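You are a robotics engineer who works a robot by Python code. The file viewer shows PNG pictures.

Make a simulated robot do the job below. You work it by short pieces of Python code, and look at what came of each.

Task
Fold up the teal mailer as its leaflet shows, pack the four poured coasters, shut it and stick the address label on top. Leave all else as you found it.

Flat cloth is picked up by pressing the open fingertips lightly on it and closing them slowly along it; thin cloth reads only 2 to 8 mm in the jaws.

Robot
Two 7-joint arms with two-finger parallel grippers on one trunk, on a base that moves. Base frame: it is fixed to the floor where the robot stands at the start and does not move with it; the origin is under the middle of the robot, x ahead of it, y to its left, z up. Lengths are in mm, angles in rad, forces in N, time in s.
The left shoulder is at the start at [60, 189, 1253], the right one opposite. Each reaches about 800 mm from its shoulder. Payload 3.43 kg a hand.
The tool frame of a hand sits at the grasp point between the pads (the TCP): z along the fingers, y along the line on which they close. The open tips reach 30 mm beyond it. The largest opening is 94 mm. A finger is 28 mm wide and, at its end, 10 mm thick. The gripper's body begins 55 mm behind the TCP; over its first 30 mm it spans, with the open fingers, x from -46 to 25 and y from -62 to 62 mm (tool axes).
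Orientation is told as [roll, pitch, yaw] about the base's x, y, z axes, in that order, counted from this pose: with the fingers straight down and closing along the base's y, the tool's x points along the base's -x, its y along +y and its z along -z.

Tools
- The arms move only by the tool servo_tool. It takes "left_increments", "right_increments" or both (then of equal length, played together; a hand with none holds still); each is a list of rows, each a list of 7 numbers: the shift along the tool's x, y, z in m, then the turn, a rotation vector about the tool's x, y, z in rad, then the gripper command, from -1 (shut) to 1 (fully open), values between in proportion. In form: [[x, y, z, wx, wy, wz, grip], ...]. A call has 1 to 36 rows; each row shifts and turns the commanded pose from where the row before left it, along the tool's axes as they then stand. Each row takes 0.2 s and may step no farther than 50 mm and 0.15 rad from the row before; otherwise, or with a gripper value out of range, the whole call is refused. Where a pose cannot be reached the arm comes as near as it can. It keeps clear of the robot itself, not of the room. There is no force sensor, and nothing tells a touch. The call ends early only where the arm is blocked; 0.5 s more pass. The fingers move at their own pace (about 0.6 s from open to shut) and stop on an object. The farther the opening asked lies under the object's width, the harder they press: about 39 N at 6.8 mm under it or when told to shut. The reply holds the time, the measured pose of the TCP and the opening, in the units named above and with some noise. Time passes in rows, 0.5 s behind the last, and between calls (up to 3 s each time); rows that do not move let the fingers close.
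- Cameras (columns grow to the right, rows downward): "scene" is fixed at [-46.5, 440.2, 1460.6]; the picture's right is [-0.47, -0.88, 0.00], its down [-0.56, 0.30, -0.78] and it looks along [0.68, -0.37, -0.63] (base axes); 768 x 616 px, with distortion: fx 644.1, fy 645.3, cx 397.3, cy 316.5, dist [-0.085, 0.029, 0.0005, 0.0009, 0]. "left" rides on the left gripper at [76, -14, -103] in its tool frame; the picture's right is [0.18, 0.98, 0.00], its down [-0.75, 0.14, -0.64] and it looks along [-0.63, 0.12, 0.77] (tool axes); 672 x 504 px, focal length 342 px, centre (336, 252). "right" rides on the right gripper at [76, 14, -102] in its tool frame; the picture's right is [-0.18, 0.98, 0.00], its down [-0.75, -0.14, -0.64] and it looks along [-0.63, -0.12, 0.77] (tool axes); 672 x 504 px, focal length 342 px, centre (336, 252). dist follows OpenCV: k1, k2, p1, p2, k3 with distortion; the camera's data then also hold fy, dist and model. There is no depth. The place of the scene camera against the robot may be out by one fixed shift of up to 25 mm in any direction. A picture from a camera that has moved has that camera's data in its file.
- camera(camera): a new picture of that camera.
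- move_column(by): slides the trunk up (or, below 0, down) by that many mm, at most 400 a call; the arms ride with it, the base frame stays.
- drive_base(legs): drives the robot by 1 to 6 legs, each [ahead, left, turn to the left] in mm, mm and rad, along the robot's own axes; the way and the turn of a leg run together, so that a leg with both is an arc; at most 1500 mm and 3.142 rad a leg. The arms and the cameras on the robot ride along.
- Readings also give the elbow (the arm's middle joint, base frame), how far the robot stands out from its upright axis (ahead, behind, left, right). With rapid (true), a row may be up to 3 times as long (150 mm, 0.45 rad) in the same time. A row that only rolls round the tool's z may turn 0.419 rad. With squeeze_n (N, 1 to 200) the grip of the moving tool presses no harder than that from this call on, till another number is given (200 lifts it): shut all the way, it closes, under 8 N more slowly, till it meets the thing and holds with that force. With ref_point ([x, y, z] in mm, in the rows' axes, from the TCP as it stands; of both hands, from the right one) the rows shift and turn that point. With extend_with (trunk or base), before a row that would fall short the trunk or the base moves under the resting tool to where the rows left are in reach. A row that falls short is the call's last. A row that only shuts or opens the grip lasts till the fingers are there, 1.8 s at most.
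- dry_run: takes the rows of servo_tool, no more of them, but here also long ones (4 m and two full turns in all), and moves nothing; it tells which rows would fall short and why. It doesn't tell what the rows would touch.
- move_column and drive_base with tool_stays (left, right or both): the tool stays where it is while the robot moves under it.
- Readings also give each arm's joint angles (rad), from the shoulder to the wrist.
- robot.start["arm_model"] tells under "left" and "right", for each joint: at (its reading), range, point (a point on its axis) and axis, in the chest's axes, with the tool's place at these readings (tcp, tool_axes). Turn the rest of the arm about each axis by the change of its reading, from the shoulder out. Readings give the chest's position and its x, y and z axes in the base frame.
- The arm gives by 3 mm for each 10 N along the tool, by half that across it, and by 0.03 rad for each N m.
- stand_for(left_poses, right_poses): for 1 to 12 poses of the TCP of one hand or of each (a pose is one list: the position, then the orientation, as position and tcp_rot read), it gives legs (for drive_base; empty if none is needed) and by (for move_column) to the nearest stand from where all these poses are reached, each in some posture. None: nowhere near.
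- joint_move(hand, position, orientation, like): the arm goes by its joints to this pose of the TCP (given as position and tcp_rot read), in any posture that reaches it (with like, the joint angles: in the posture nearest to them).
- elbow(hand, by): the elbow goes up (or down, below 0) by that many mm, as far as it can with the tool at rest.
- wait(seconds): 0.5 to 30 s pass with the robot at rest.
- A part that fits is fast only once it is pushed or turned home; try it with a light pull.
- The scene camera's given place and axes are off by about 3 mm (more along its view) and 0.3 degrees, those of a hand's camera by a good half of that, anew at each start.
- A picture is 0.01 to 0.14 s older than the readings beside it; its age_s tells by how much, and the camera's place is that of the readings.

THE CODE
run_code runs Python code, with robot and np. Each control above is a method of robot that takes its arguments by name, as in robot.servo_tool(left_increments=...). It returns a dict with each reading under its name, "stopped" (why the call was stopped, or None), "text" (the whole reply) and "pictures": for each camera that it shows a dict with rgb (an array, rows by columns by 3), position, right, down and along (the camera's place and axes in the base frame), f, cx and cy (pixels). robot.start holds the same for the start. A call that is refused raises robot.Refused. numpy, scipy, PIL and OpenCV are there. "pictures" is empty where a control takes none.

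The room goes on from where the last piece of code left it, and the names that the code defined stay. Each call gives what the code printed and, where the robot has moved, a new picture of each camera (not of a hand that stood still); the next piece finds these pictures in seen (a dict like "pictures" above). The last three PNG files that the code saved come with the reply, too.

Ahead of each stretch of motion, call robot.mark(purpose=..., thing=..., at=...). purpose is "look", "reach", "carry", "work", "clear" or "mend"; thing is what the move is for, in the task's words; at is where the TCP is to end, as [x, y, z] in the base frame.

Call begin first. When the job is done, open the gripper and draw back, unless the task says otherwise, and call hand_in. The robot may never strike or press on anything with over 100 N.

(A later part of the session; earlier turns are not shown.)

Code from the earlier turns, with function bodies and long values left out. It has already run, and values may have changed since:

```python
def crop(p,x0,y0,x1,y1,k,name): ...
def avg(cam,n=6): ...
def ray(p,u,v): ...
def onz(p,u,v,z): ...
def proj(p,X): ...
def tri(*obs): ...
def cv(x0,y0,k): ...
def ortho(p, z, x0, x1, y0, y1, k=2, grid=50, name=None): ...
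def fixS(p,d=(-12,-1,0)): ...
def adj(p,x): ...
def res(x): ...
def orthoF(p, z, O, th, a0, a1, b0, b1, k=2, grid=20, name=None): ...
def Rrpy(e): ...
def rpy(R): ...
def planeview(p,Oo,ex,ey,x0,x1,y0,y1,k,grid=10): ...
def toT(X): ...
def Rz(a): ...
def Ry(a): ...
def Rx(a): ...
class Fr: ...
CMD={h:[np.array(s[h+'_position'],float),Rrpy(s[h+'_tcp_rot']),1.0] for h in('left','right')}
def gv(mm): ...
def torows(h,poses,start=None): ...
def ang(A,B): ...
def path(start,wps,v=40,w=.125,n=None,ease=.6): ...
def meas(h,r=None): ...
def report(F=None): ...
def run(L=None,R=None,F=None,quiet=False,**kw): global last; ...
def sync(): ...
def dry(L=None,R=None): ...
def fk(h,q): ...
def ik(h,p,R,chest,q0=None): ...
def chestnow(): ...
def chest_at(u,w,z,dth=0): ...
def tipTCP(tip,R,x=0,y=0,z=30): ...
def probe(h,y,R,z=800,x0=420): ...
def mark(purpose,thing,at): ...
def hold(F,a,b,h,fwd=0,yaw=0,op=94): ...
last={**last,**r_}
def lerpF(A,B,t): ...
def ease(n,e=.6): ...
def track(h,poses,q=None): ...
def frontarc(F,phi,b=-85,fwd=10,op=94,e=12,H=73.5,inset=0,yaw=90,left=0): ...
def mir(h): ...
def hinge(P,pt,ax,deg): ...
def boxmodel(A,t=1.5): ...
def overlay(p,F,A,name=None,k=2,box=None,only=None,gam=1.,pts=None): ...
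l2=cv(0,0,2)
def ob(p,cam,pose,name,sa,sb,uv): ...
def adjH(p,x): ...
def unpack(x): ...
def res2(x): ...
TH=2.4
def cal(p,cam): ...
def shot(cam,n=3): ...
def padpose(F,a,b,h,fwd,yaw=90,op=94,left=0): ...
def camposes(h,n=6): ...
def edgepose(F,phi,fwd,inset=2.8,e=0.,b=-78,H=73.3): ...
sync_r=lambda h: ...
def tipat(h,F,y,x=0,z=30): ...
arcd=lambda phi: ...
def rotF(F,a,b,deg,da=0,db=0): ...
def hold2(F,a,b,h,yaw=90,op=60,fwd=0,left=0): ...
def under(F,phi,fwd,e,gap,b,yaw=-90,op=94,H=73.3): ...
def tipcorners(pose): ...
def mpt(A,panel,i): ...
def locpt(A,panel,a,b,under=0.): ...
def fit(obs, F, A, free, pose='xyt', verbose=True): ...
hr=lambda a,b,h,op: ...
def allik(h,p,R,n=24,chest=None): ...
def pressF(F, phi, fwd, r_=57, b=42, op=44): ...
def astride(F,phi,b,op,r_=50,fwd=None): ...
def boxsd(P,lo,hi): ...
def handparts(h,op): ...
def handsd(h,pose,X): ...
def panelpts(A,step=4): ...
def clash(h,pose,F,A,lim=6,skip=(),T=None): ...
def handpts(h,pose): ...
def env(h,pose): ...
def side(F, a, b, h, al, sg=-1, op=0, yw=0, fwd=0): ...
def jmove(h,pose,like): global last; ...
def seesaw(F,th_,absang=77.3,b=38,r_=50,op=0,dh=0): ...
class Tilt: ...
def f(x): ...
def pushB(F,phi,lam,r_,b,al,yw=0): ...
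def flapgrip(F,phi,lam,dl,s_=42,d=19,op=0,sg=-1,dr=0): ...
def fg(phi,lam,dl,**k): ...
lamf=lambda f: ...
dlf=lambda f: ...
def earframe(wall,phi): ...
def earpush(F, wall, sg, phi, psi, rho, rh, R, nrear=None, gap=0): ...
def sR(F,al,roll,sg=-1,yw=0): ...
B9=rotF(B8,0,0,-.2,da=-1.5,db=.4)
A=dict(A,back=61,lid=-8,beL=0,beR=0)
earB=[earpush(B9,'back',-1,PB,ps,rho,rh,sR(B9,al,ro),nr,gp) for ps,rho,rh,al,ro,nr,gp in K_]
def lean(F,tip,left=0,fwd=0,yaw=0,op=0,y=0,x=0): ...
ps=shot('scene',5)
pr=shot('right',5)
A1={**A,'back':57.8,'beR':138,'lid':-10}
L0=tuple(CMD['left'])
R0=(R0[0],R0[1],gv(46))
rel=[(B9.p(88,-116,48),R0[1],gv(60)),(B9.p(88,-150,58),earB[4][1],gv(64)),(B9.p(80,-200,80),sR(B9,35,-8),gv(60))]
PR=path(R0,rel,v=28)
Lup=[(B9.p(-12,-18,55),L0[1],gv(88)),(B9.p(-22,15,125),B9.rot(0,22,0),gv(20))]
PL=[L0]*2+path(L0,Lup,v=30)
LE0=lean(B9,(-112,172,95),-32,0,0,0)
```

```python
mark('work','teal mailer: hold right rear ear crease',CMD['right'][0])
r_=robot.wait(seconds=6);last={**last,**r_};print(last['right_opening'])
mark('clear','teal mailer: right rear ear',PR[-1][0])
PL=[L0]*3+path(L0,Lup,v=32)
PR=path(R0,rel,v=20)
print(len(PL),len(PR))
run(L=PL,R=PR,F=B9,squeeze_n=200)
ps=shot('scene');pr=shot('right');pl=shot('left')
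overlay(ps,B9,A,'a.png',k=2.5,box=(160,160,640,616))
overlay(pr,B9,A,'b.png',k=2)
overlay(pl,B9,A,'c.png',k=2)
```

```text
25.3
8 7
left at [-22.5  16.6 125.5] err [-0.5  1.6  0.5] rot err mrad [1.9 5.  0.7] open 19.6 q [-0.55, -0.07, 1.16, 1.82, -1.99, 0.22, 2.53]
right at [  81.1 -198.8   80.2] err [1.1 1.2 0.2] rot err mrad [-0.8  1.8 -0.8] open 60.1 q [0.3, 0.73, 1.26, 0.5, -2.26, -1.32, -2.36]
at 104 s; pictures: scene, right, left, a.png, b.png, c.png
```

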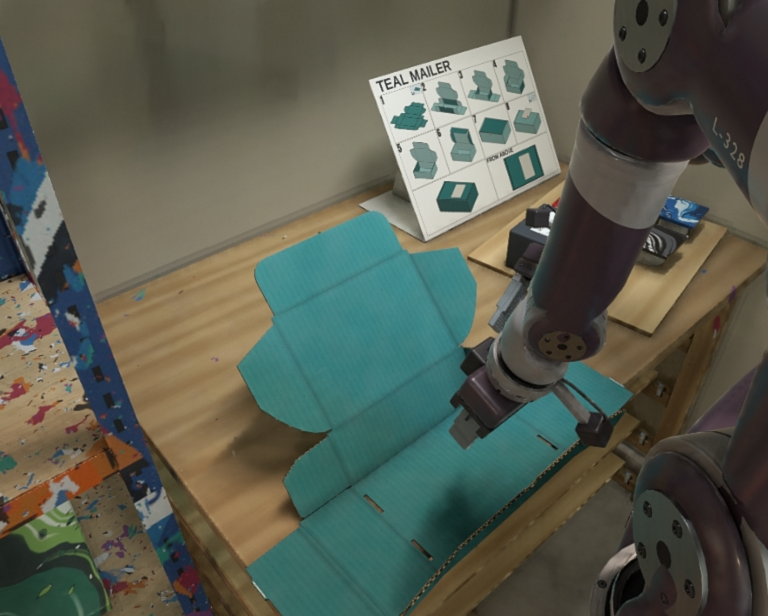

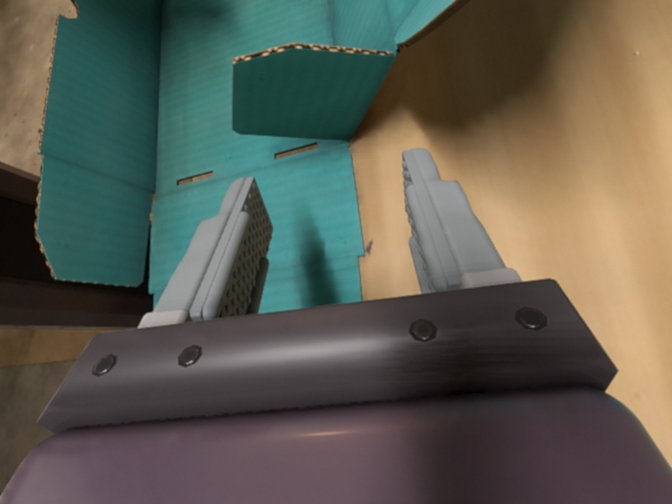

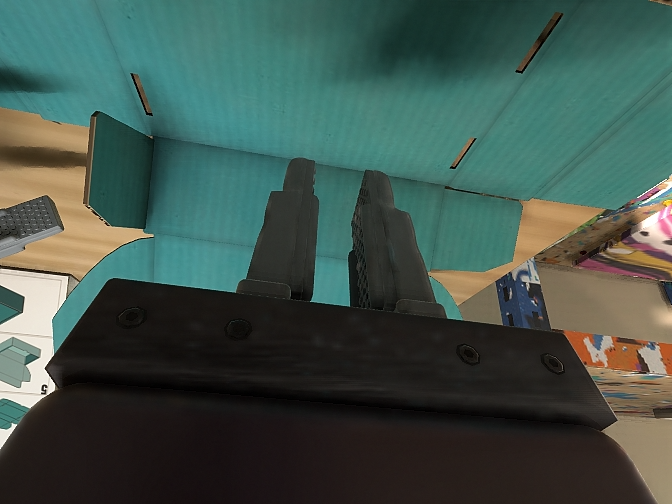

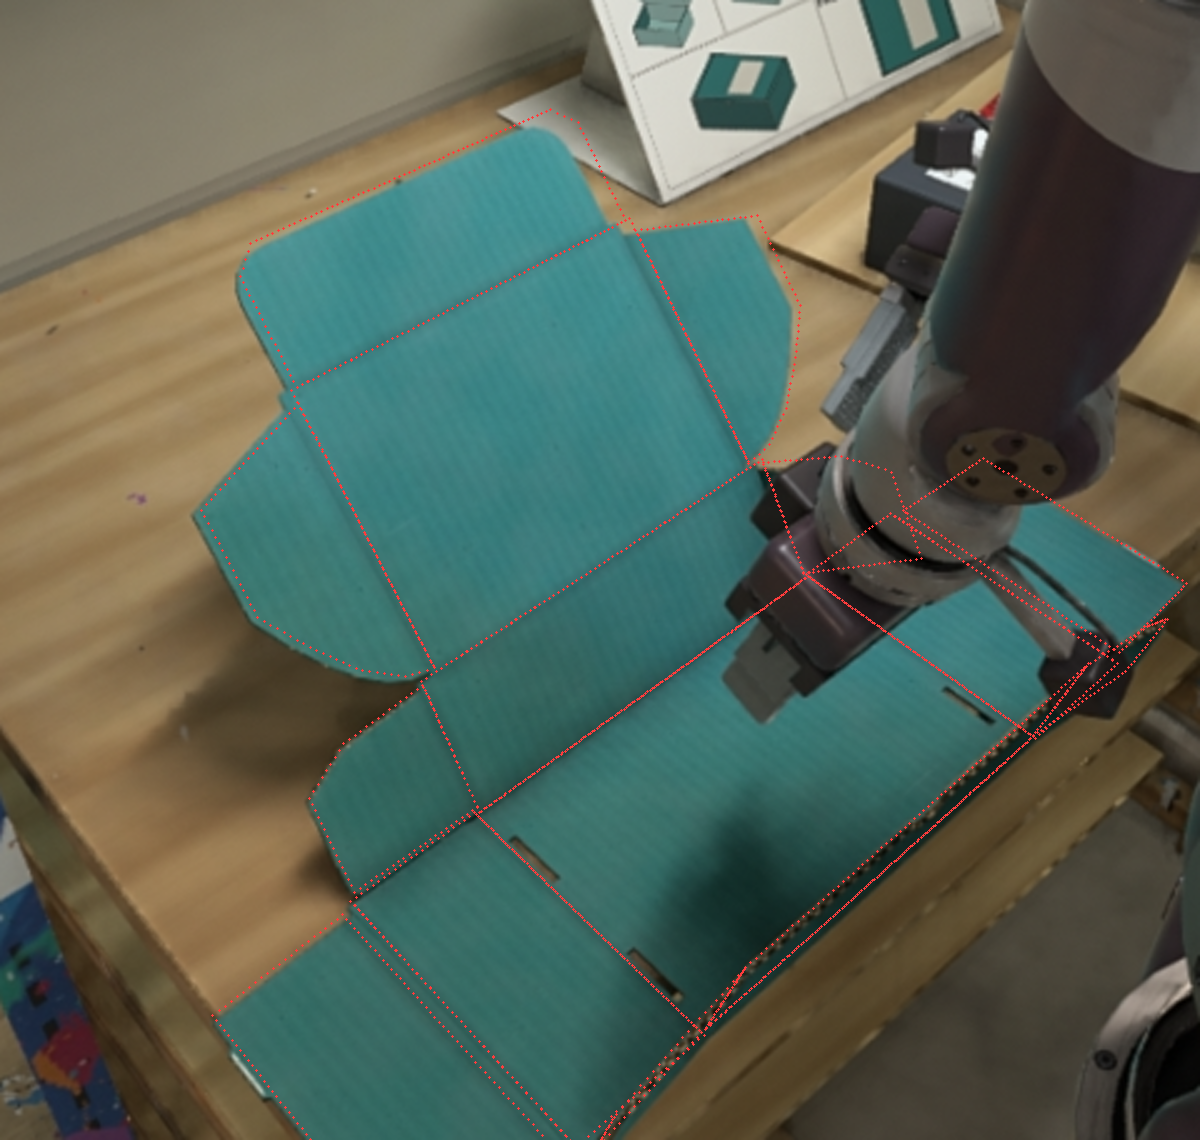

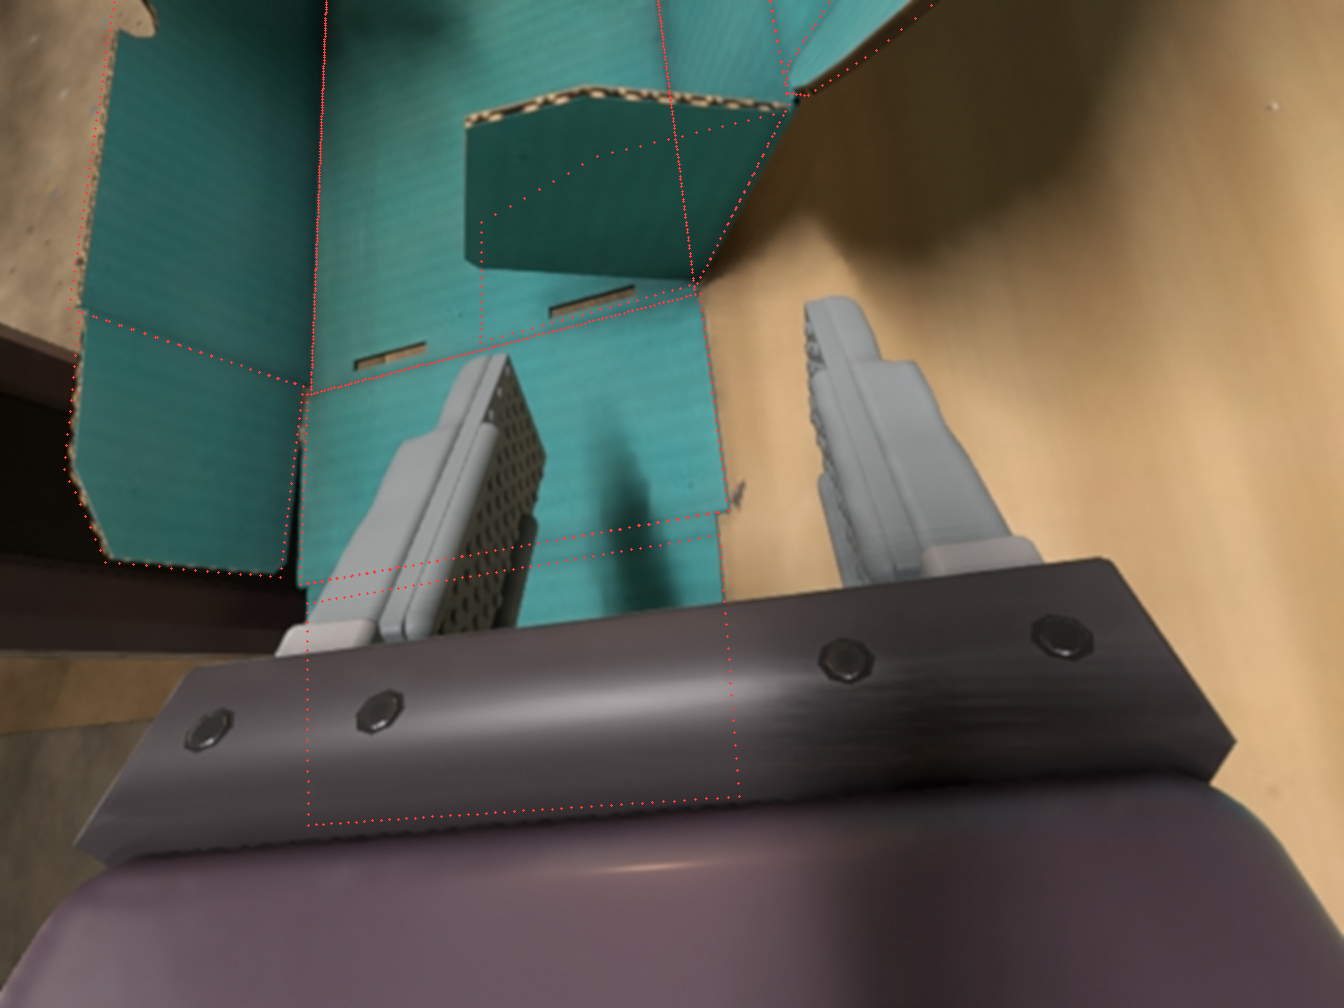

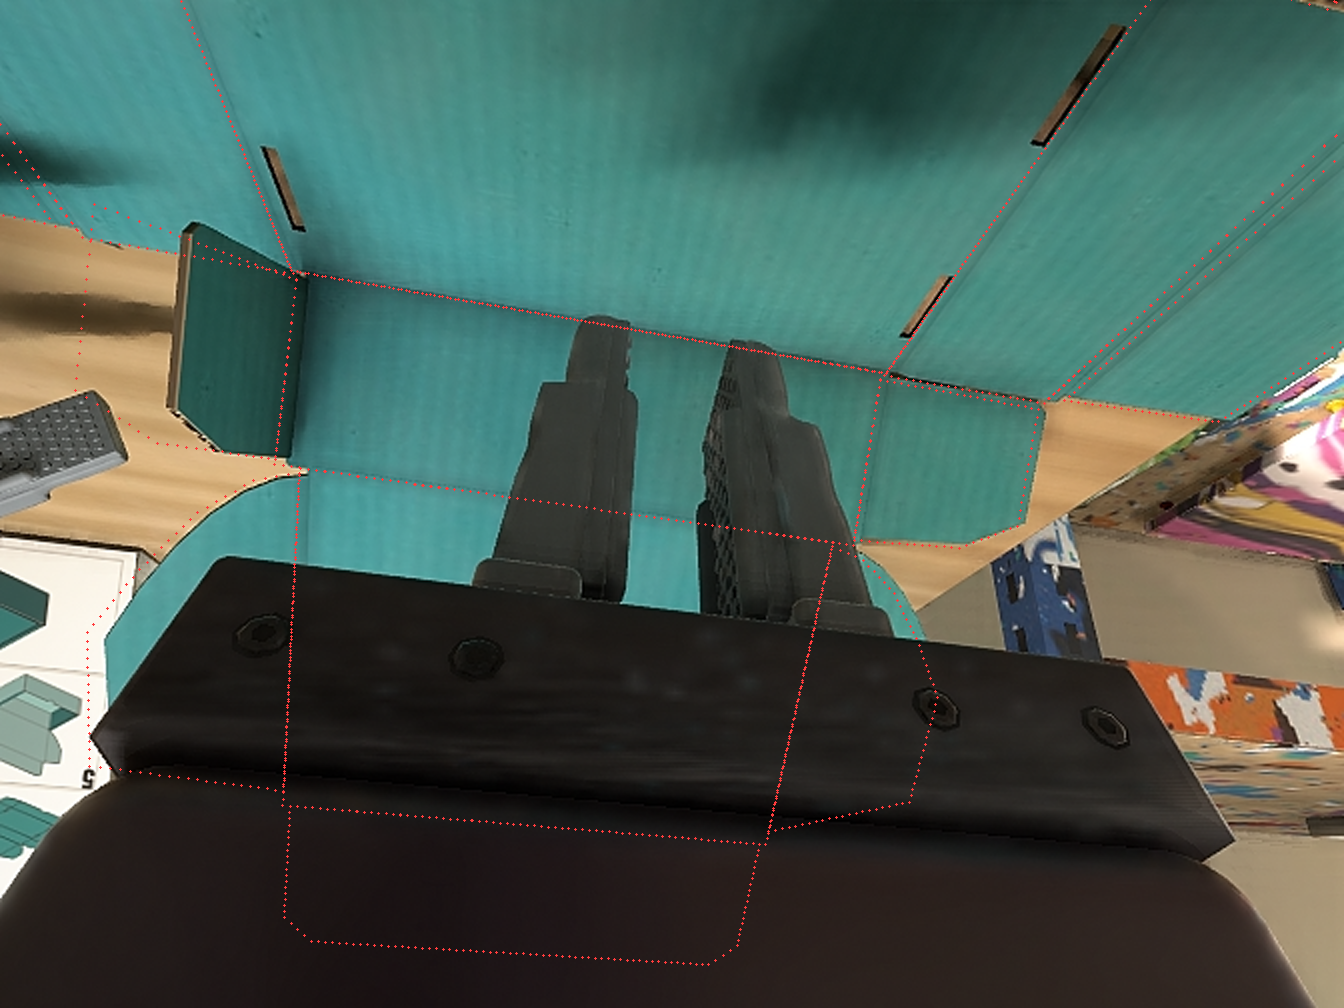

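```python
obs=[(pr,'beR',144,-163,l2(590,91)),(pr,'beR',131,-188,l2(467,122)),(pr,'beR',147,-116,l2(787,106)),(pr,'beR',80,-188,l2(466,266)),
(pl,'beR',131,-188,l2(173,410)),(pl,'beR',80,-188,l2(188,224)),(pl,'beR',144,-163,l2(215,450)),(pl,'beL',131,188,l2(1025,522)),(pl,'beL',144,163,l2(968,547)),
(pr,'feR',-131,-188,l2(108,557)),(pr,'feR',-144,-163,l2(74,470)),(pr,'feR',-80,-188,l2(285,575))]
F_,A1=fit(obs,B9,A,['back','beR','front','feR'],pose='none')
```

```text
shift [ 0.  0. -0.] rot [0. 0. 0.] {'back': np.float64(56.9), 'beR': np.float64(91.0), 'front': np.float64(77.5), 'feR': np.float64(-3.7)} res [-2.4 -2.2 -2.2 -2.8  1.9  2.8 -1.7 -3.8 -2.7 -0.7 -1.3 -1.2 -1.8  1.7
 -4.6  1.7 -5.5  0.1  1.9  1.4 -2.2 -2.  -0.3  0.6]
at 104 s; pictures: none, as the robot has not moved
```

```python
A.update(back=57,lid=-9,front=77,beR=91,feL=-5,feR=-4)
def pframe(A,panel,a,b):
    o=locpt(A,panel,a,b);ea=locpt(A,panel,a+1,b)-o;eb=locpt(A,panel,a,b+1)-o
    return o,ea,eb,np.cross(ea,eb)      # normal: toward the inside face (up when flat)
def touch(h,F,A,panel,a,b,R,op=0,gap=0,y=0,face=-1,parts=('f+','f-','F+','F-'),panels=None):
    # fingertip (tool y offset y) against the outer (face -1) or inner (+1) face of a panel at blank point a,b
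    o,ea,eb,n=pframe(A,panel,a,b);n=n*face;PP=panelpts(A);X=F.p(np.vstack([PP[k] for k in (panels or [panel])]))
    for d in np.arange(60,-10,-.5):
        pose=(tipTCP(F.p(o+n*d),R,y=y),R,gv(op));s_=handsd(h,pose,X)
        if min(s_[k].min() for k in parts)<=TH/2+gap: break
    return pose
def tipof(F,x,y=0): return F.inv(x[0]+x[1]@[0,y,30]).round(0)
def chk(h,P,F,As,lim=4,skip=()):
    As=As if isinstance(As,list) else [As]*len(P)
    for x,A_ in zip(P,As): print(tipof(F,x),'op',round((x[2]+1)*47),clash(h,x,F,A_,lim=lim,skip=skip),env(h,x))
seqB=[(57,0,4,52,20,-50),(64,22,0,52,20,-50),(70,50,0,50,22,-48),(72,80,0,48,24,-45),(66,110,0,48,26,-42),(58,130,0,48,27,-40),(52,144,0,48,27,-38)]
KB=[];AB=[]
for phi,psi,gap,rho,rh,lf in seqB:
    A_={**A,'back':phi,'beL':psi};AB.append(A_);KB.append(touch('left',B9,A_,'beL',76+rh,116+rho,B9.rot(0,0,lf),gap=gap))
chk('left',KB,B9,AB)
LJ=lean(B9,(40,215,95),-45)
print(allik('left',LJ[0],LJ[1],10))
appL=[lean(B9,(100,218,55),-49),lean(B9,(128,205,30),-50),KB[0]]
PLa=path(LJ,appL,v=30);chk('left',PLa,B9,A)
HoldR=lean(B9,(5,-5,2.4+3.4-6),20,0,180)
PRa=path(tuple(CMD['right']),[(tipTCP(B9.p(40,-168,92),B9.rot(135,0,42)),B9.rot(135,0,42),gv(30)),lean(B9,(0,-90,100),28,0,170,5),lean(B9,(5,-12,45),20,0,180),lean(B9,(5,-5,10),20,0,180),HoldR],v=35)
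print((B9.R.T@CMD['right'][1]).round(2),(B9.R.T@B9.rot(135,0,42)).round(2),(B9.R.T@B9.rot(-135,0,42)).round(2))
```

```text
[119. 168.  -2.] op 0 [] (-9, 529, 66)
[ 82. 171.  22.] op 0 [('f-', 'beL', 1), ('F-', 'beL', 2)] (13, 533, 103)
[ 57. 160.  33.] op 0 [('f-', 'beL', 1)] (25, 525, 128)
[ 40. 134.  39.] op 0 [('f-', 'beL', 1)] (32, 501, 145)
[ 42. 110.  46.] op 0 [('f-', 'beL', 1)] (39, 477, 143)
[53. 94. 49.] op 0 [('f+', 'beL', 4), ('f-', 'beL', 1)] (42, 459, 132)
[64. 83. 46.] op 0 [('f+', 'beL', 2), ('f-', 'beL', 1)] (40, 447, 123)
[[0.6, 0.88, 0.29, 1.59, -2.39, -1.03, 1.95]]
[ 51. 218.  89.] op 0 [] (81, 583, 136)
[ 71. 221.  76.] op 0 [] (68, 583, 115)
[ 95. 219.  59.] op 0 [] (51, 580, 92)
[121. 210.  41.] op 0 [] (32, 570, 66)
[127. 200.  21.] op 0 [] (13, 559, 59)
[122. 180.   6.] op 0 [] (-1, 541, 63)
[119. 168.  -2.] op 0 [] (-9, 529, 66)
[[ 0.1  1.  -0.1]
 [ 0.6  0.   0.8]
 [ 0.8 -0.1 -0.6]] [[ 0.7 -0.7 -0. ]
 [-0.5 -0.5  0.7]
 [-0.5 -0.5 -0.7]] [[ 0.7  0.7 -0. ]
 [ 0.5 -0.5  0.7]
 [ 0.5 -0.5 -0.7]]
at 104 s; pictures: none, as the robot has not moved
```

```python
seqB=[(57,0,5,52,46,-50),(64,22,0,52,24,-50),(70,50,0,50,20,-48),(72,80,0,48,22,-45),(66,110,0,48,24,-42),(58,130,0,48,25,-40),(52,144,0,48,25,-38)]
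KB=[];AB=[]
for phi,psi,gap,rho,rh,lf in seqB:
    A_={**A,'back':phi,'beL':psi};AB.append(A_);KB.append(touch('left',B9,A_,'beL',76+rh,116+rho,B9.rot(0,0,lf),gap=gap))
chk('left',KB,B9,AB)
appL=[lean(B9,(100,216,60),-49),lean(B9,(136,202,38),-50),KB[0]]
PLa=path(LJ,appL,v=28);print();chk('left',PLa,B9,A)
PRa=path(tuple(CMD['right']),[lean(B9,(35,-165,95),42,0,-130,30),lean(B9,(0,-90,100),28,0,-165,5),lean(B9,(5,-12,45),20,0,-180),lean(B9,(5,-5,10),20,0,-180),HoldR],v=35)
print();chk('right',PRa,B9,A,skip=('floor',))
print(track('right',PRa).round(2)[::2])
qL=np.array(last['left_joint angles']);qJ=np.array(allik('left',LJ[0],LJ[1],10)[0]);cp,cR=chestnow()
for t in np.linspace(0,1,9):
    a_,b_,_=fk('left',qL+(qJ-qL)*t);x=(cp+cR@a_,cR@b_,gv(20));print(tipof(B9,x),clash('left',x,B9,A,lim=12),env('left',x))
dry(R=PRa);
```

```text
[128. 168.  23.] op 0 [] (15, 528, 57)
[ 84. 171.  25.] op 0 [('f-', 'beL', 1), ('F-', 'beL', 2)] (17, 533, 101)
[ 57. 160.  31.] op 0 [('f-', 'beL', 1)] (23, 525, 129)
[ 39. 134.  37.] op 0 [('f-', 'beL', 1)] (30, 501, 146)
[ 41. 110.  44.] op 0 [('f-', 'beL', 1)] (37, 477, 144)
[52. 94. 47.] op 0 [('f-', 'beL', 1)] (40, 459, 133)
[62. 83. 45.] op 0 [('f+', 'beL', 3), ('f-', 'beL', 1)] (38, 447, 125)

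[ 50. 217.  89.] op 0 [] (82, 582, 136)
[ 70. 219.  78.] op 0 [] (70, 582, 117)
[ 93. 218.  64.] op 0 [] (56, 578, 93)
[120. 210.  50.] op 0 [] (42, 570, 65)
[136. 201.  36.] op 0 [] (28, 561, 50)
[132. 182.  27.] op 0 [] (19, 542, 54)
[128. 168.  23.] op 0 [] (15, 528, 57)

[  75. -175.   67.] op 58 [] (48, 63, 467)
[  68. -173.   73.] op 53 [] (54, 71, 470)
[  60. -172.   81.] op 47 [] (61, 84, 474)
[  52. -169.   88.] op 41 [] (67, 100, 477)
[  43. -167.   92.] op 35 [] (73, 116, 478)
[  34. -165.   95.] op 29 [] (77, 132, 477)
[  25. -158.   97.] op 25 [] (80, 150, 473)
[  17. -146.   99.] op 20 [] (84, 170, 464)
[  10. -130.  100.] op 15 [] (87, 190, 452)
[   4. -111.  100.] op 10 [] (90, 208, 439)
[  0. -92. 100.] op 6 [] (92, 226, 425)
[  0. -65.  92.] op 3 [] (85, 248, 398)
[  3. -31.  69.] op 2 [] (64, 271, 362)
[  5. -11.  42.] op 0 [] (38, 284, 340)
[ 5. -5. 14.] op 0 [] (10, 283, 335)
[ 5. -5. -0.] op 0 [] (-3, 280, 335)
[[ 0.3  0.7  1.2  0.5 -2.3 -1.3 -2.3  0. ]
 [ 0.3  0.5  1.4  0.7 -2.3 -1.2 -2.1  0. ]
 [ 0.3  0.3  1.4  0.8 -2.3 -1.1 -1.9  0. ]
 [ 0.2  0.1  1.5  1.  -2.3 -0.9 -1.6  0. ]
 [ 0.1 -0.   1.4  1.2 -2.2 -0.8 -1.3  0. ]
 [-0.1 -0.   1.4  1.3 -2.2 -0.7 -1.   0. ]
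 [-0.3  0.2  1.3  1.3 -2.2 -0.5 -0.6  0. ]
 [-0.4  0.4  1.2  1.1 -2.2 -0.4 -0.5  0. ]]
[-16.  21.  96.] [] (91, 386, 330)
[ 1. 27. 91.] [] (86, 386, 303)
[18. 38. 88.] [] (82, 394, 269)
[34. 55. 86.] [] (79, 411, 232)
[47. 78. 85.] [] (77, 434, 186)
[ 56. 107.  86.] [] (77, 461, 145)
[ 59. 140.  88.] [] (77, 495, 127)
[ 54. 177.  91.] [] (78, 533, 129)
[ 43. 215.  96.] [] (81, 575, 144)
every row is in reach
at 104 s; pictures: scene
```

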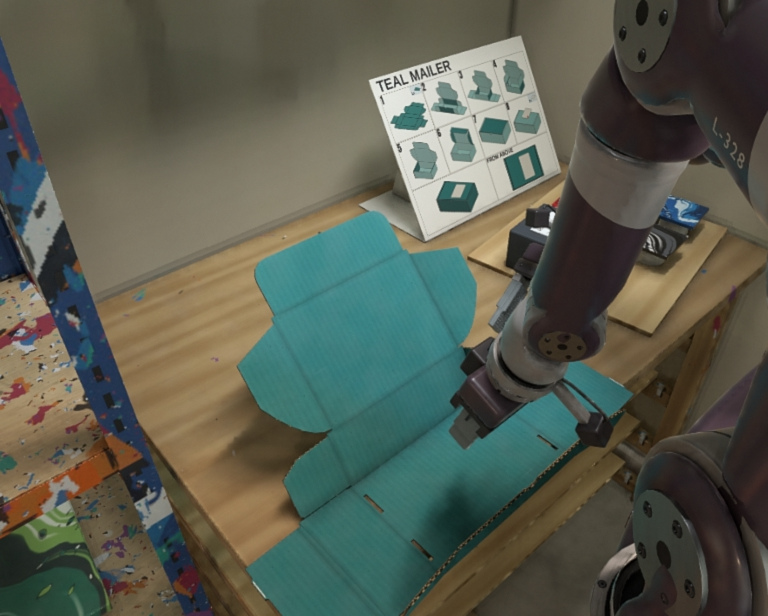

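```python
seqB=[(57,0,5,52,46,-50,10),(64,22,0,52,24,-50,9),(70,50,0,50,20,-48,6),(72,80,0,48,22,-45,3),(66,110,0,48,24,-42,0),(58,130,0,48,25,-40,0),(52,144,0,48,25,-38,0)]
KB=[];AB=[]
for phi,psi,gap,rho,rh,lf,fw in seqB:
    A_={**A,'back':phi,'beL':psi};AB.append(A_);KB.append(touch('left',B9,A_,'beL',76+rh,116+rho,B9.rot(0,fw,lf),gap=gap))
chk('left',KB,B9,AB)
LJ=lean(B9,(55,215,90),-46,8)
qJ=[q for q in allik('left',LJ[0],LJ[1],12) if q[5]<0][0];print(qJ)
appL=[lean(B9,(110,216,60),-49,10),lean(B9,(141,200,36),-50,10),KB[0]]
PLa=path(LJ,appL,v=28);print();chk('left',PLa,B9,A)
for t in np.linspace(0,1,7):
    a_,b_,_=fk('left',qL+(np.array(qJ)-qL)*t);x=(cp+cR@a_,cR@b_,gv(20));print(tipof(B9,x),clash('left',x,B9,A,lim=12),env('left',x))
mark('reach','teal mailer: left rear ear',KB[0][0])
jmove('left',LJ,qJ);report(B9)
```

```text
[135. 168.  19.] op 0 [] (9, 527, 75)
[ 87. 172.  24.] op 0 [('f-', 'beL', 1), ('F-', 'beL', 1)] (14, 535, 119)
[ 57. 160.  31.] op 0 [('f-', 'beL', 1)] (22, 526, 145)
[ 39. 134.  37.] op 0 [('f-', 'beL', 1)] (29, 502, 156)
[ 41. 110.  44.] op 0 [('f-', 'beL', 1)] (37, 477, 144)
[52. 94. 47.] op 0 [('f-', 'beL', 1)] (40, 459, 133)
[62. 83. 45.] op 0 [('f+', 'beL', 3), ('f-', 'beL', 1)] (38, 447, 125)
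[0.63, 0.94, 0.18, 1.71, -2.21, -0.97, 1.79]

[ 65. 217.  85.] op 0 [] (76, 582, 137)
[ 84. 219.  75.] op 0 [] (66, 582, 119)
[106. 217.  62.] op 0 [] (53, 577, 98)
[130. 209.  48.] op 0 [] (38, 567, 75)
[141. 198.  33.] op 0 [] (24, 556, 64)
[137. 180.  24.] op 0 [] (14, 538, 69)
[135. 168.  19.] op 0 [] (9, 527, 75)
[-16.  21.  96.] [] (91, 386, 330)
[ 3. 35. 87.] [] (82, 391, 292)
[23. 56. 82.] [] (75, 410, 247)
[42. 84. 79.] [] (71, 441, 193)
[ 55. 121.  80.] [] (70, 476, 150)
[ 60. 165.  84.] [] (71, 521, 139)
[ 55. 214.  91.] [] (75, 574, 147)
left at [ 94.8 -30.8 110.2] err [ 0.4  0.3 -0.4] rot err mrad [1.4 3.  3.4] open 19.6 q [0.65, 0.73, 0.62, 1.42, -2.25, -1.01, 1.84]
right at [ 132.7 -464.2   78.4] err [-0.3  2.5 -1.6] rot err mrad [-3.8  2.3 -0.8] open 60.1 q [0.3, 0.74, 1.28, 0.45, -2.26, -1.33, -2.35]
left at [ 51.2 236.7 110.2] err [ 0.4  0.3 -0.4] rot err mrad [1.4 3.  3.4] open 19.6 q [0.65, 0.73, 0.62, 1.42, -2.25, -1.01, 1.84]
right at [  79.7 -197.5   78.4] err [-0.3  2.5 -1.6] rot err mrad [-3.8  2.4 -0.8] open 60.1 q [0.3, 0.74, 1.28, 0.45, -2.26, -1.33, -2.35]
at 107 s; pictures: scene, left
```

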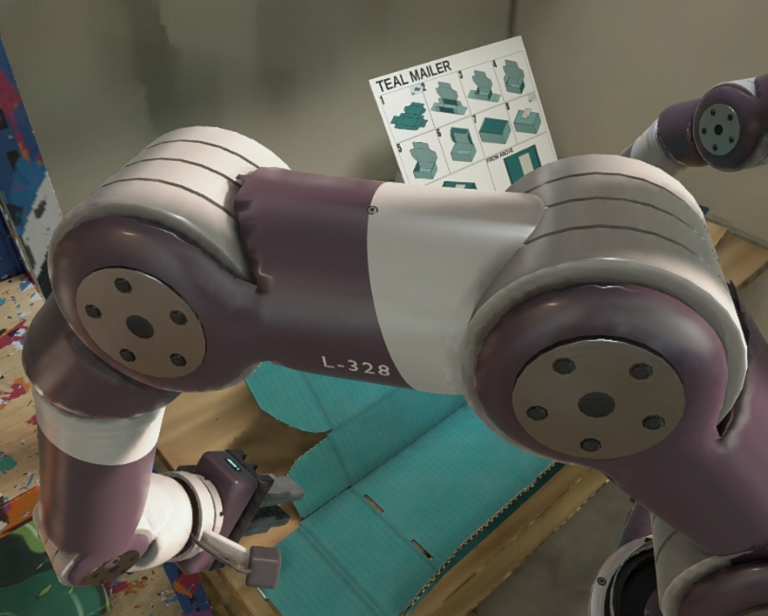

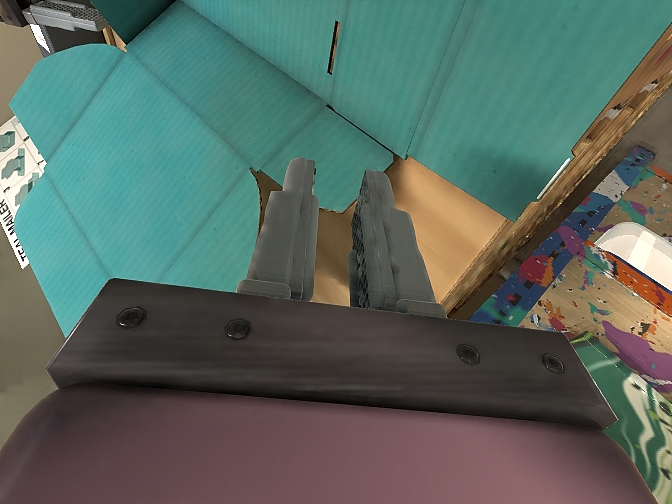

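```python
PLa=path(tuple(CMD['left']),appL,n=len(PRa)-3);PLa=[tuple(CMD['left'])]*3+PLa
r_=dry(L=PLa,R=PRa)
if 'every row' in r_['text']:
    mark('reach','teal mailer: left rear ear, other hand holds the floor',KB[0][0])
    run(L=PLa,R=PRa,F=B9)
    pr=shot('right');pl=shot('left')
    overlay(pr,B9,A,'b.png',k=2);overlay(pl,B9,A,'c.png',k=2)
```

```text
every row is in reach
left at [127.8 190.4  39.1] err [-1.6 -0.2  0.9] rot err mrad [-3.1  2.5 -0.6] open 0.0 q [0.48, 1.14, 0.5, 1.08, -2.08, -1.04, 1.9]
right at [  5.9 -13.2  32.2] err [0.9 2.1 4.2] rot err mrad [ 3.9 -1.  -3.4] open 0.0 q [-0.45, 0.45, 1.29, 1.05, -2.12, -0.38, -0.53]
at 111 s; pictures: scene, right, left, b.png, c.png
```

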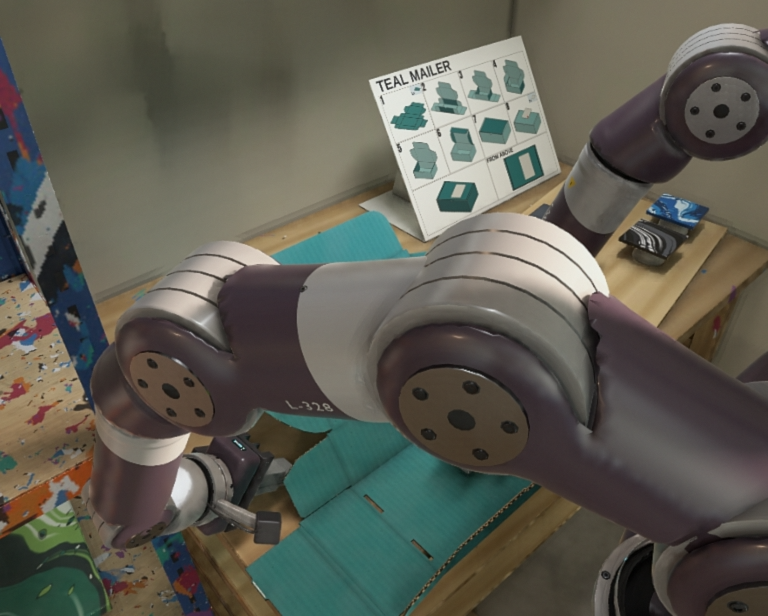

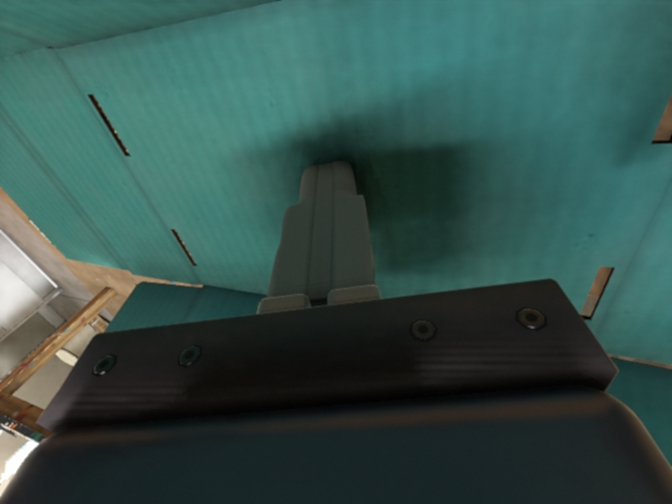

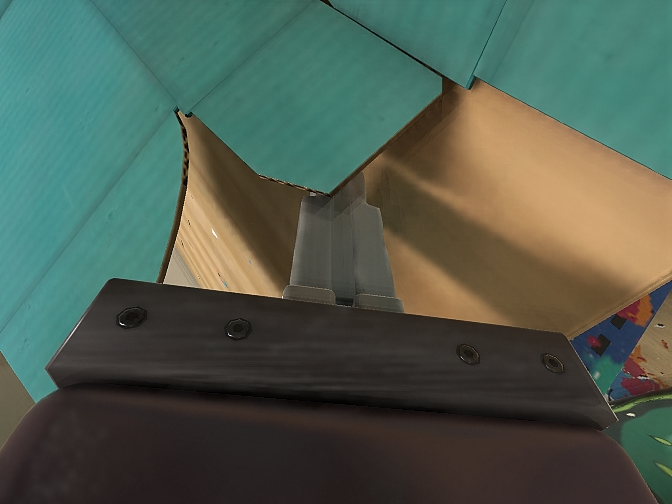

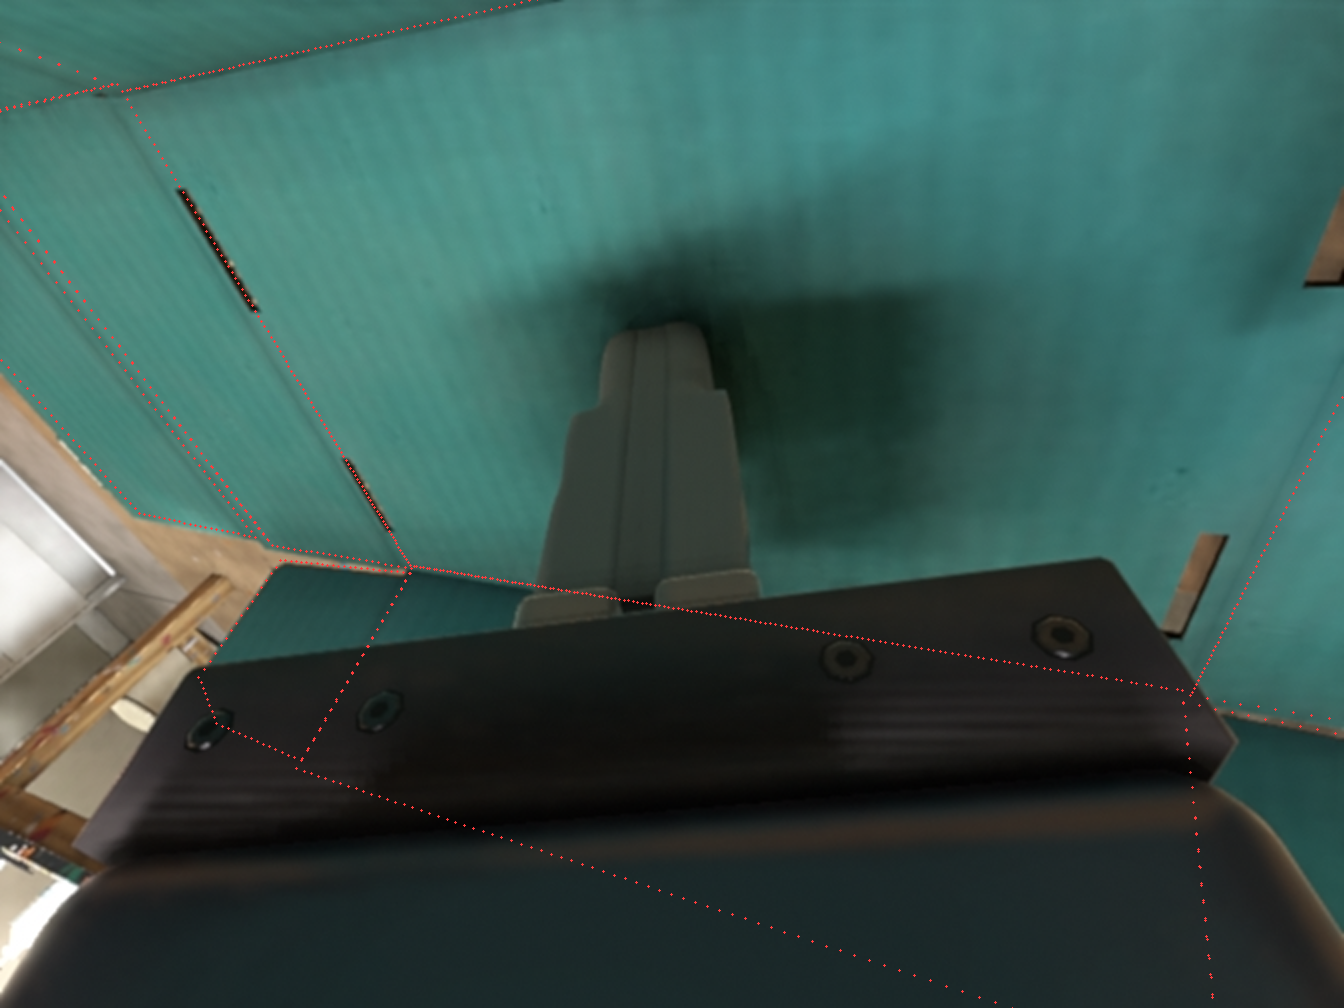

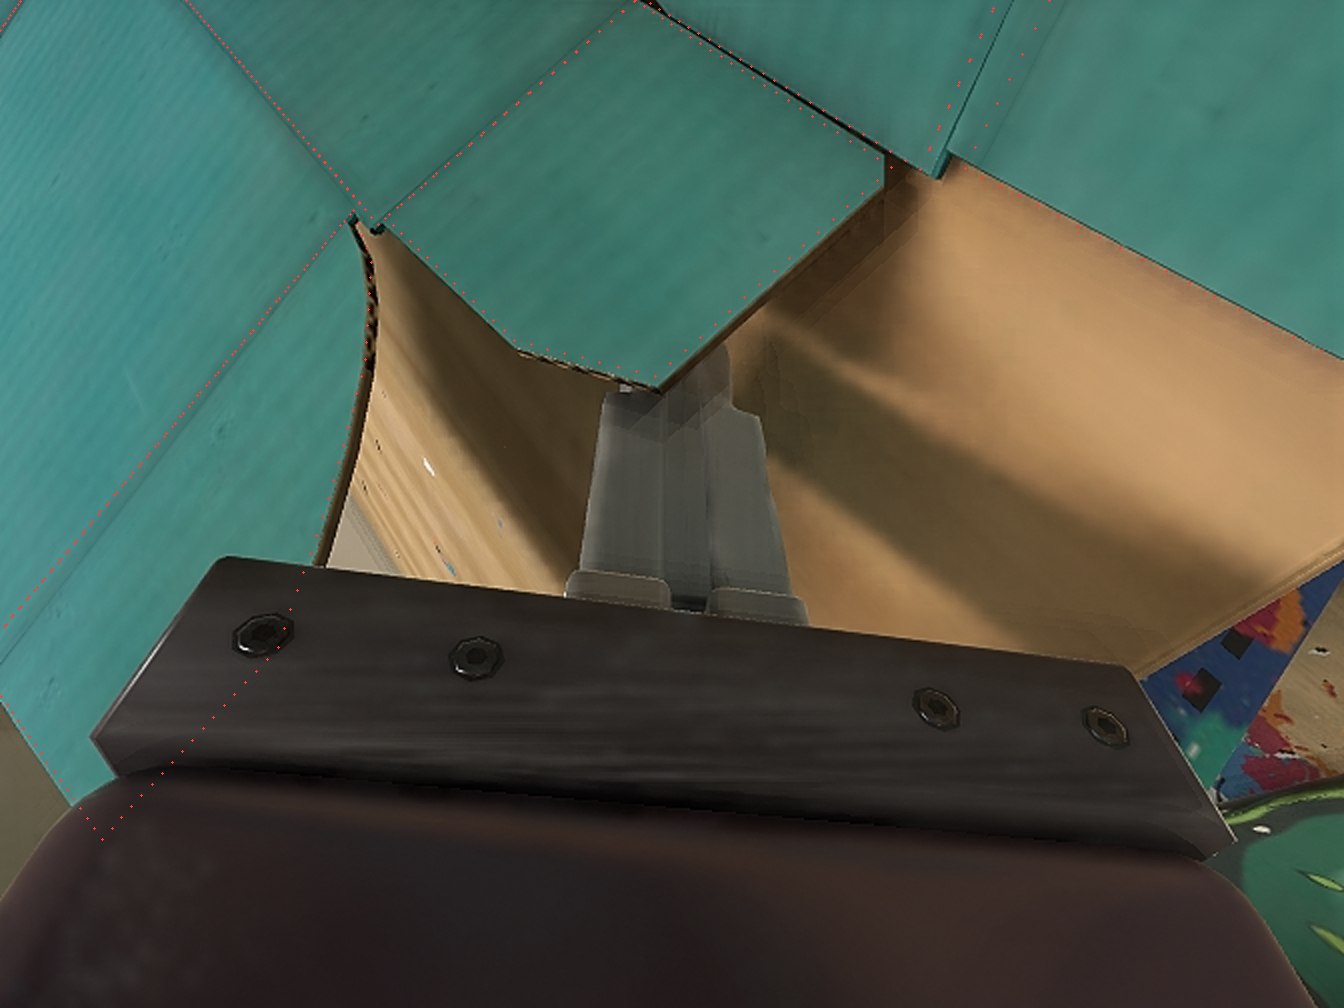

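```python
PLb=path(tuple(CMD['left']),KB[1:],v=17)
HoldR=(CMD['right'][0]-[0,0,2.5],CMD['right'][1],-1.)
r_=dry(L=PLb,R=[HoldR]);print(len(PLb))
if 'every row' in r_['text']:
    mark('work','teal mailer: fold left rear ear in',KB[-1][0])
    run(L=PLb,R=[HoldR],F=B9)
    pr=shot('right');pl=shot('left')
    overlay(pr,B9,AB[-1],'b.png',k=2);overlay(pl,B9,AB[-1],'c.png',k=2)
```

```text
every row is in reach
12
left at [ 62.7 101.7  69. ] err [ 0.2 -0.1  0.7] rot err mrad [-0.8 -4.  -3. ] open 0.0 q [0.23, 0.78, 0.64, 1.47, -2.05, -0.75, 1.92]
right at [  6.  -13.4  31.8] err [1.  1.9 6.3] rot err mrad [ 6.9 -0.  -4.4] open 0.0 q [-0.45, 0.45, 1.29, 1.04, -2.12, -0.38, -0.53]
at 115 s; pictures: scene, left, b.png, c.png
```

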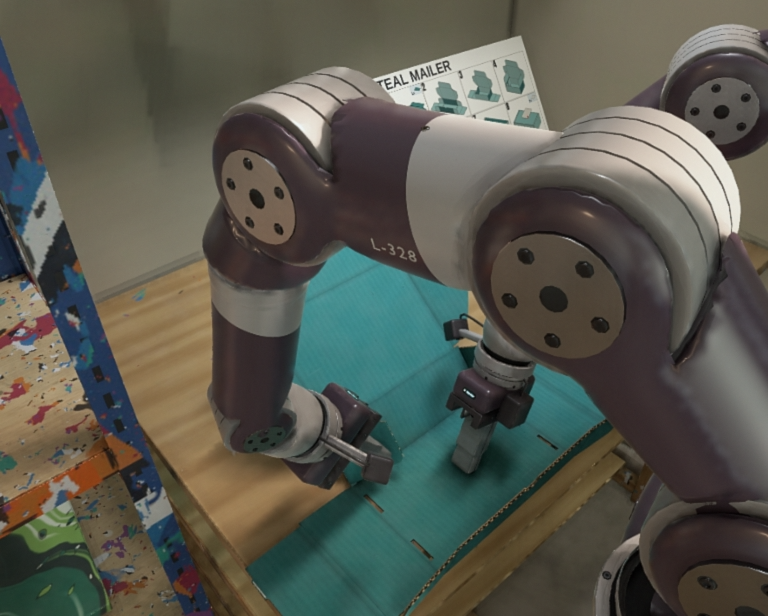

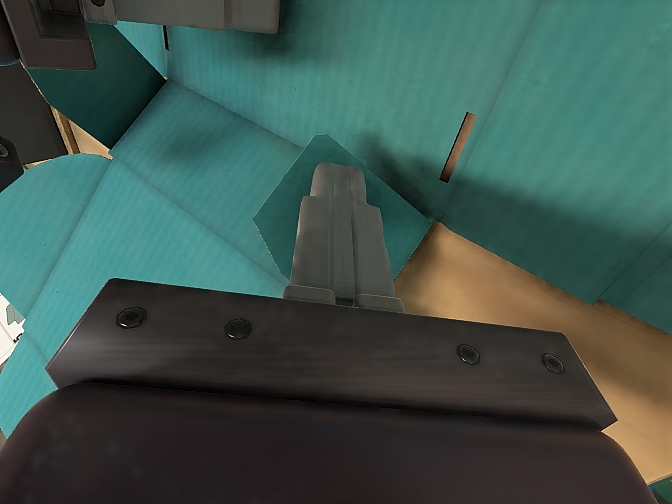

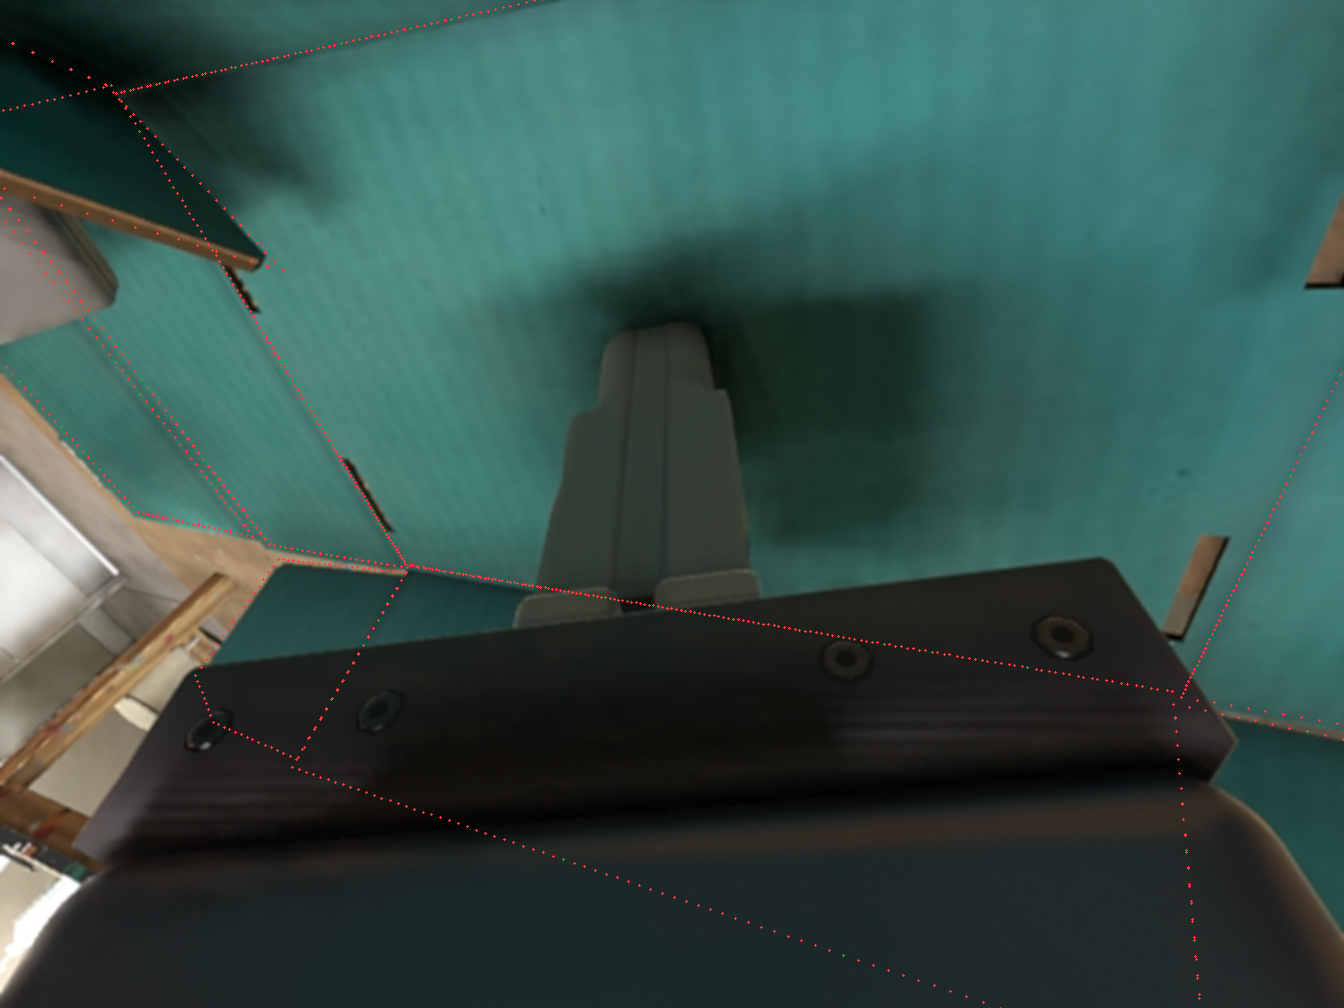

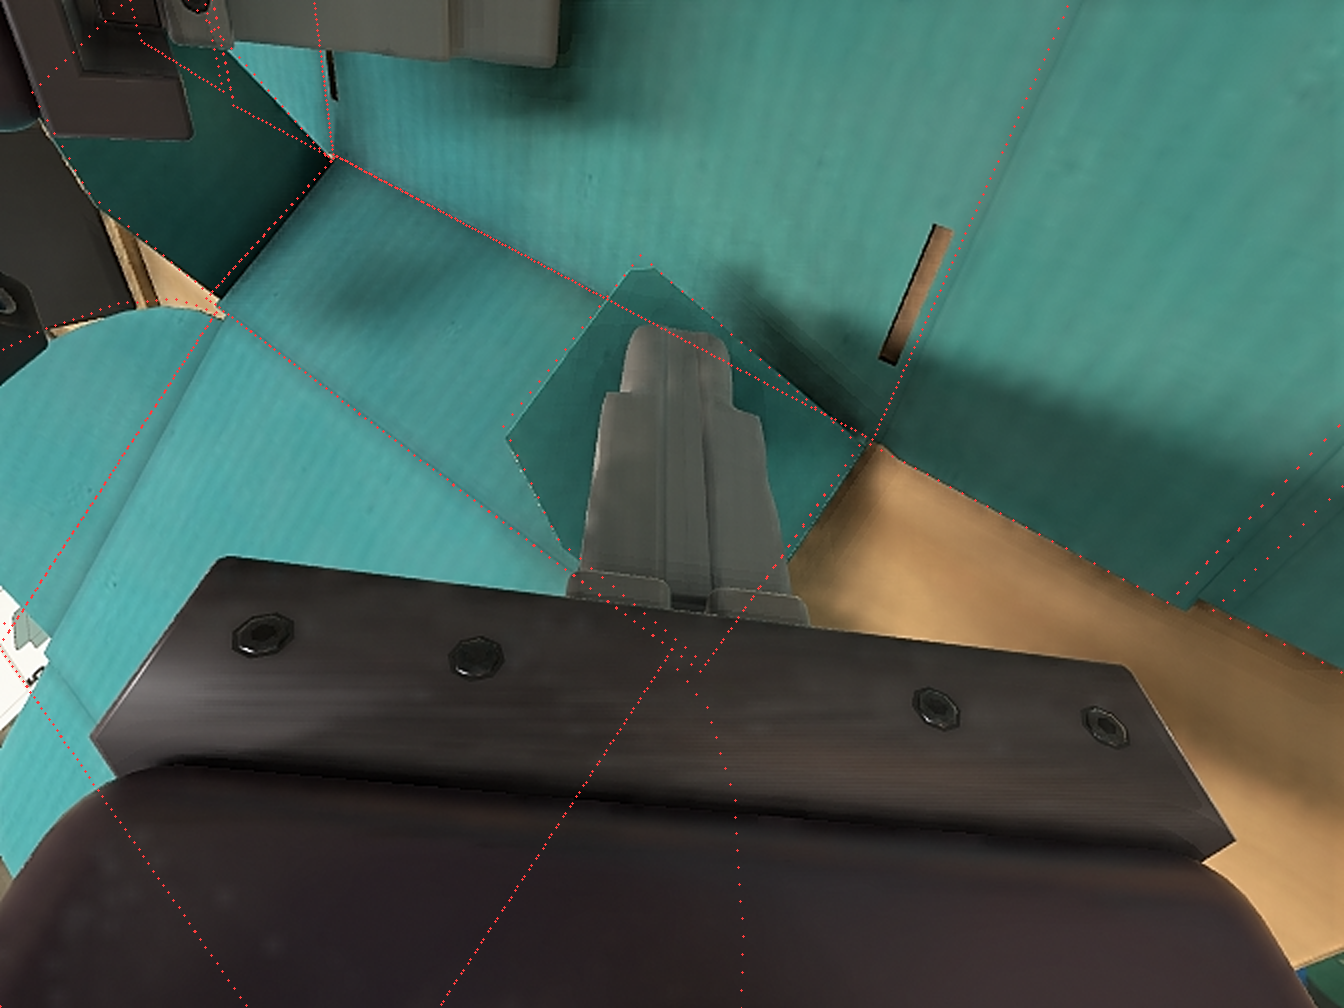

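```python
F_,A1=fit([(pl,'beL',131,188,l2(506,438)),(pl,'beL',80,188,l2(642,262)),(pl,'back',149,-116,l2(222,305))],B9,AB[-1],['back','beL'],pose='none')
PLc=path(tuple(CMD['left']),[lean(B9,(35,112,48),-38),lean(B9,(8,148,62),-35),lean(B9,(-45,150,98),-30)],v=30)
A.update(beL=75)
chk('left',PLc,B9,A)
mark('clear','teal mailer: left rear ear',PLc[-1][0])
run(L=PLc,F=B9)
pr=shot('right');pl=shot('left');ps=shot('scene')
overlay(pr,B9,A,'b.png',k=2);overlay(pl,B9,A,'c.png',k=2);overlay(ps,B9,A,'a.png',k=2.5,box=(160,160,640,616))
```

```text
shift [ 0.  0. -0.] rot [-0.  0.  0.] {'back': np.float64(48.3), 'beL': np.float64(139.3)} res [-0.8  1.9 -1.3 -2.  -2.5 -0. ]
[54. 91. 45.] op 0 [('F+', 'beL', -7)] (38, 456, 131)
[ 39. 107.  47.] op 0 [('f+', 'beL', -1), ('F+', 'beL', -5), ('F-', 'beL', -2)] (41, 475, 146)
[ 23. 132.  53.] op 0 [('f+', 'beL', -2), ('f-', 'beL', -3)] (46, 502, 162)
[  6. 149.  63.] op 0 [] (57, 522, 179)
[-16. 154.  77.] op 0 [] (71, 532, 201)
[-35. 153.  90.] op 0 [] (85, 537, 220)
[-45. 150.  98.] op 0 [] (93, 538, 230)
left at [-46.4 166.3 124.4] err [-1.4  1.3  0.4] rot err mrad [-1.4 -1.  -0. ] open 0.0 q [0.46, 0.34, 0.81, 1.86, -2.18, -0.59, 1.78]
right at [  6.  -13.5  31.8] err [1.  1.8 6.3] rot err mrad [ 4.9  1.  -6.4] open 0.0 q [-0.45, 0.48, 1.22, 1.11, -2.06, -0.37, -0.6]
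at 117 s; pictures: scene, left, b.png, c.png, a.png
```

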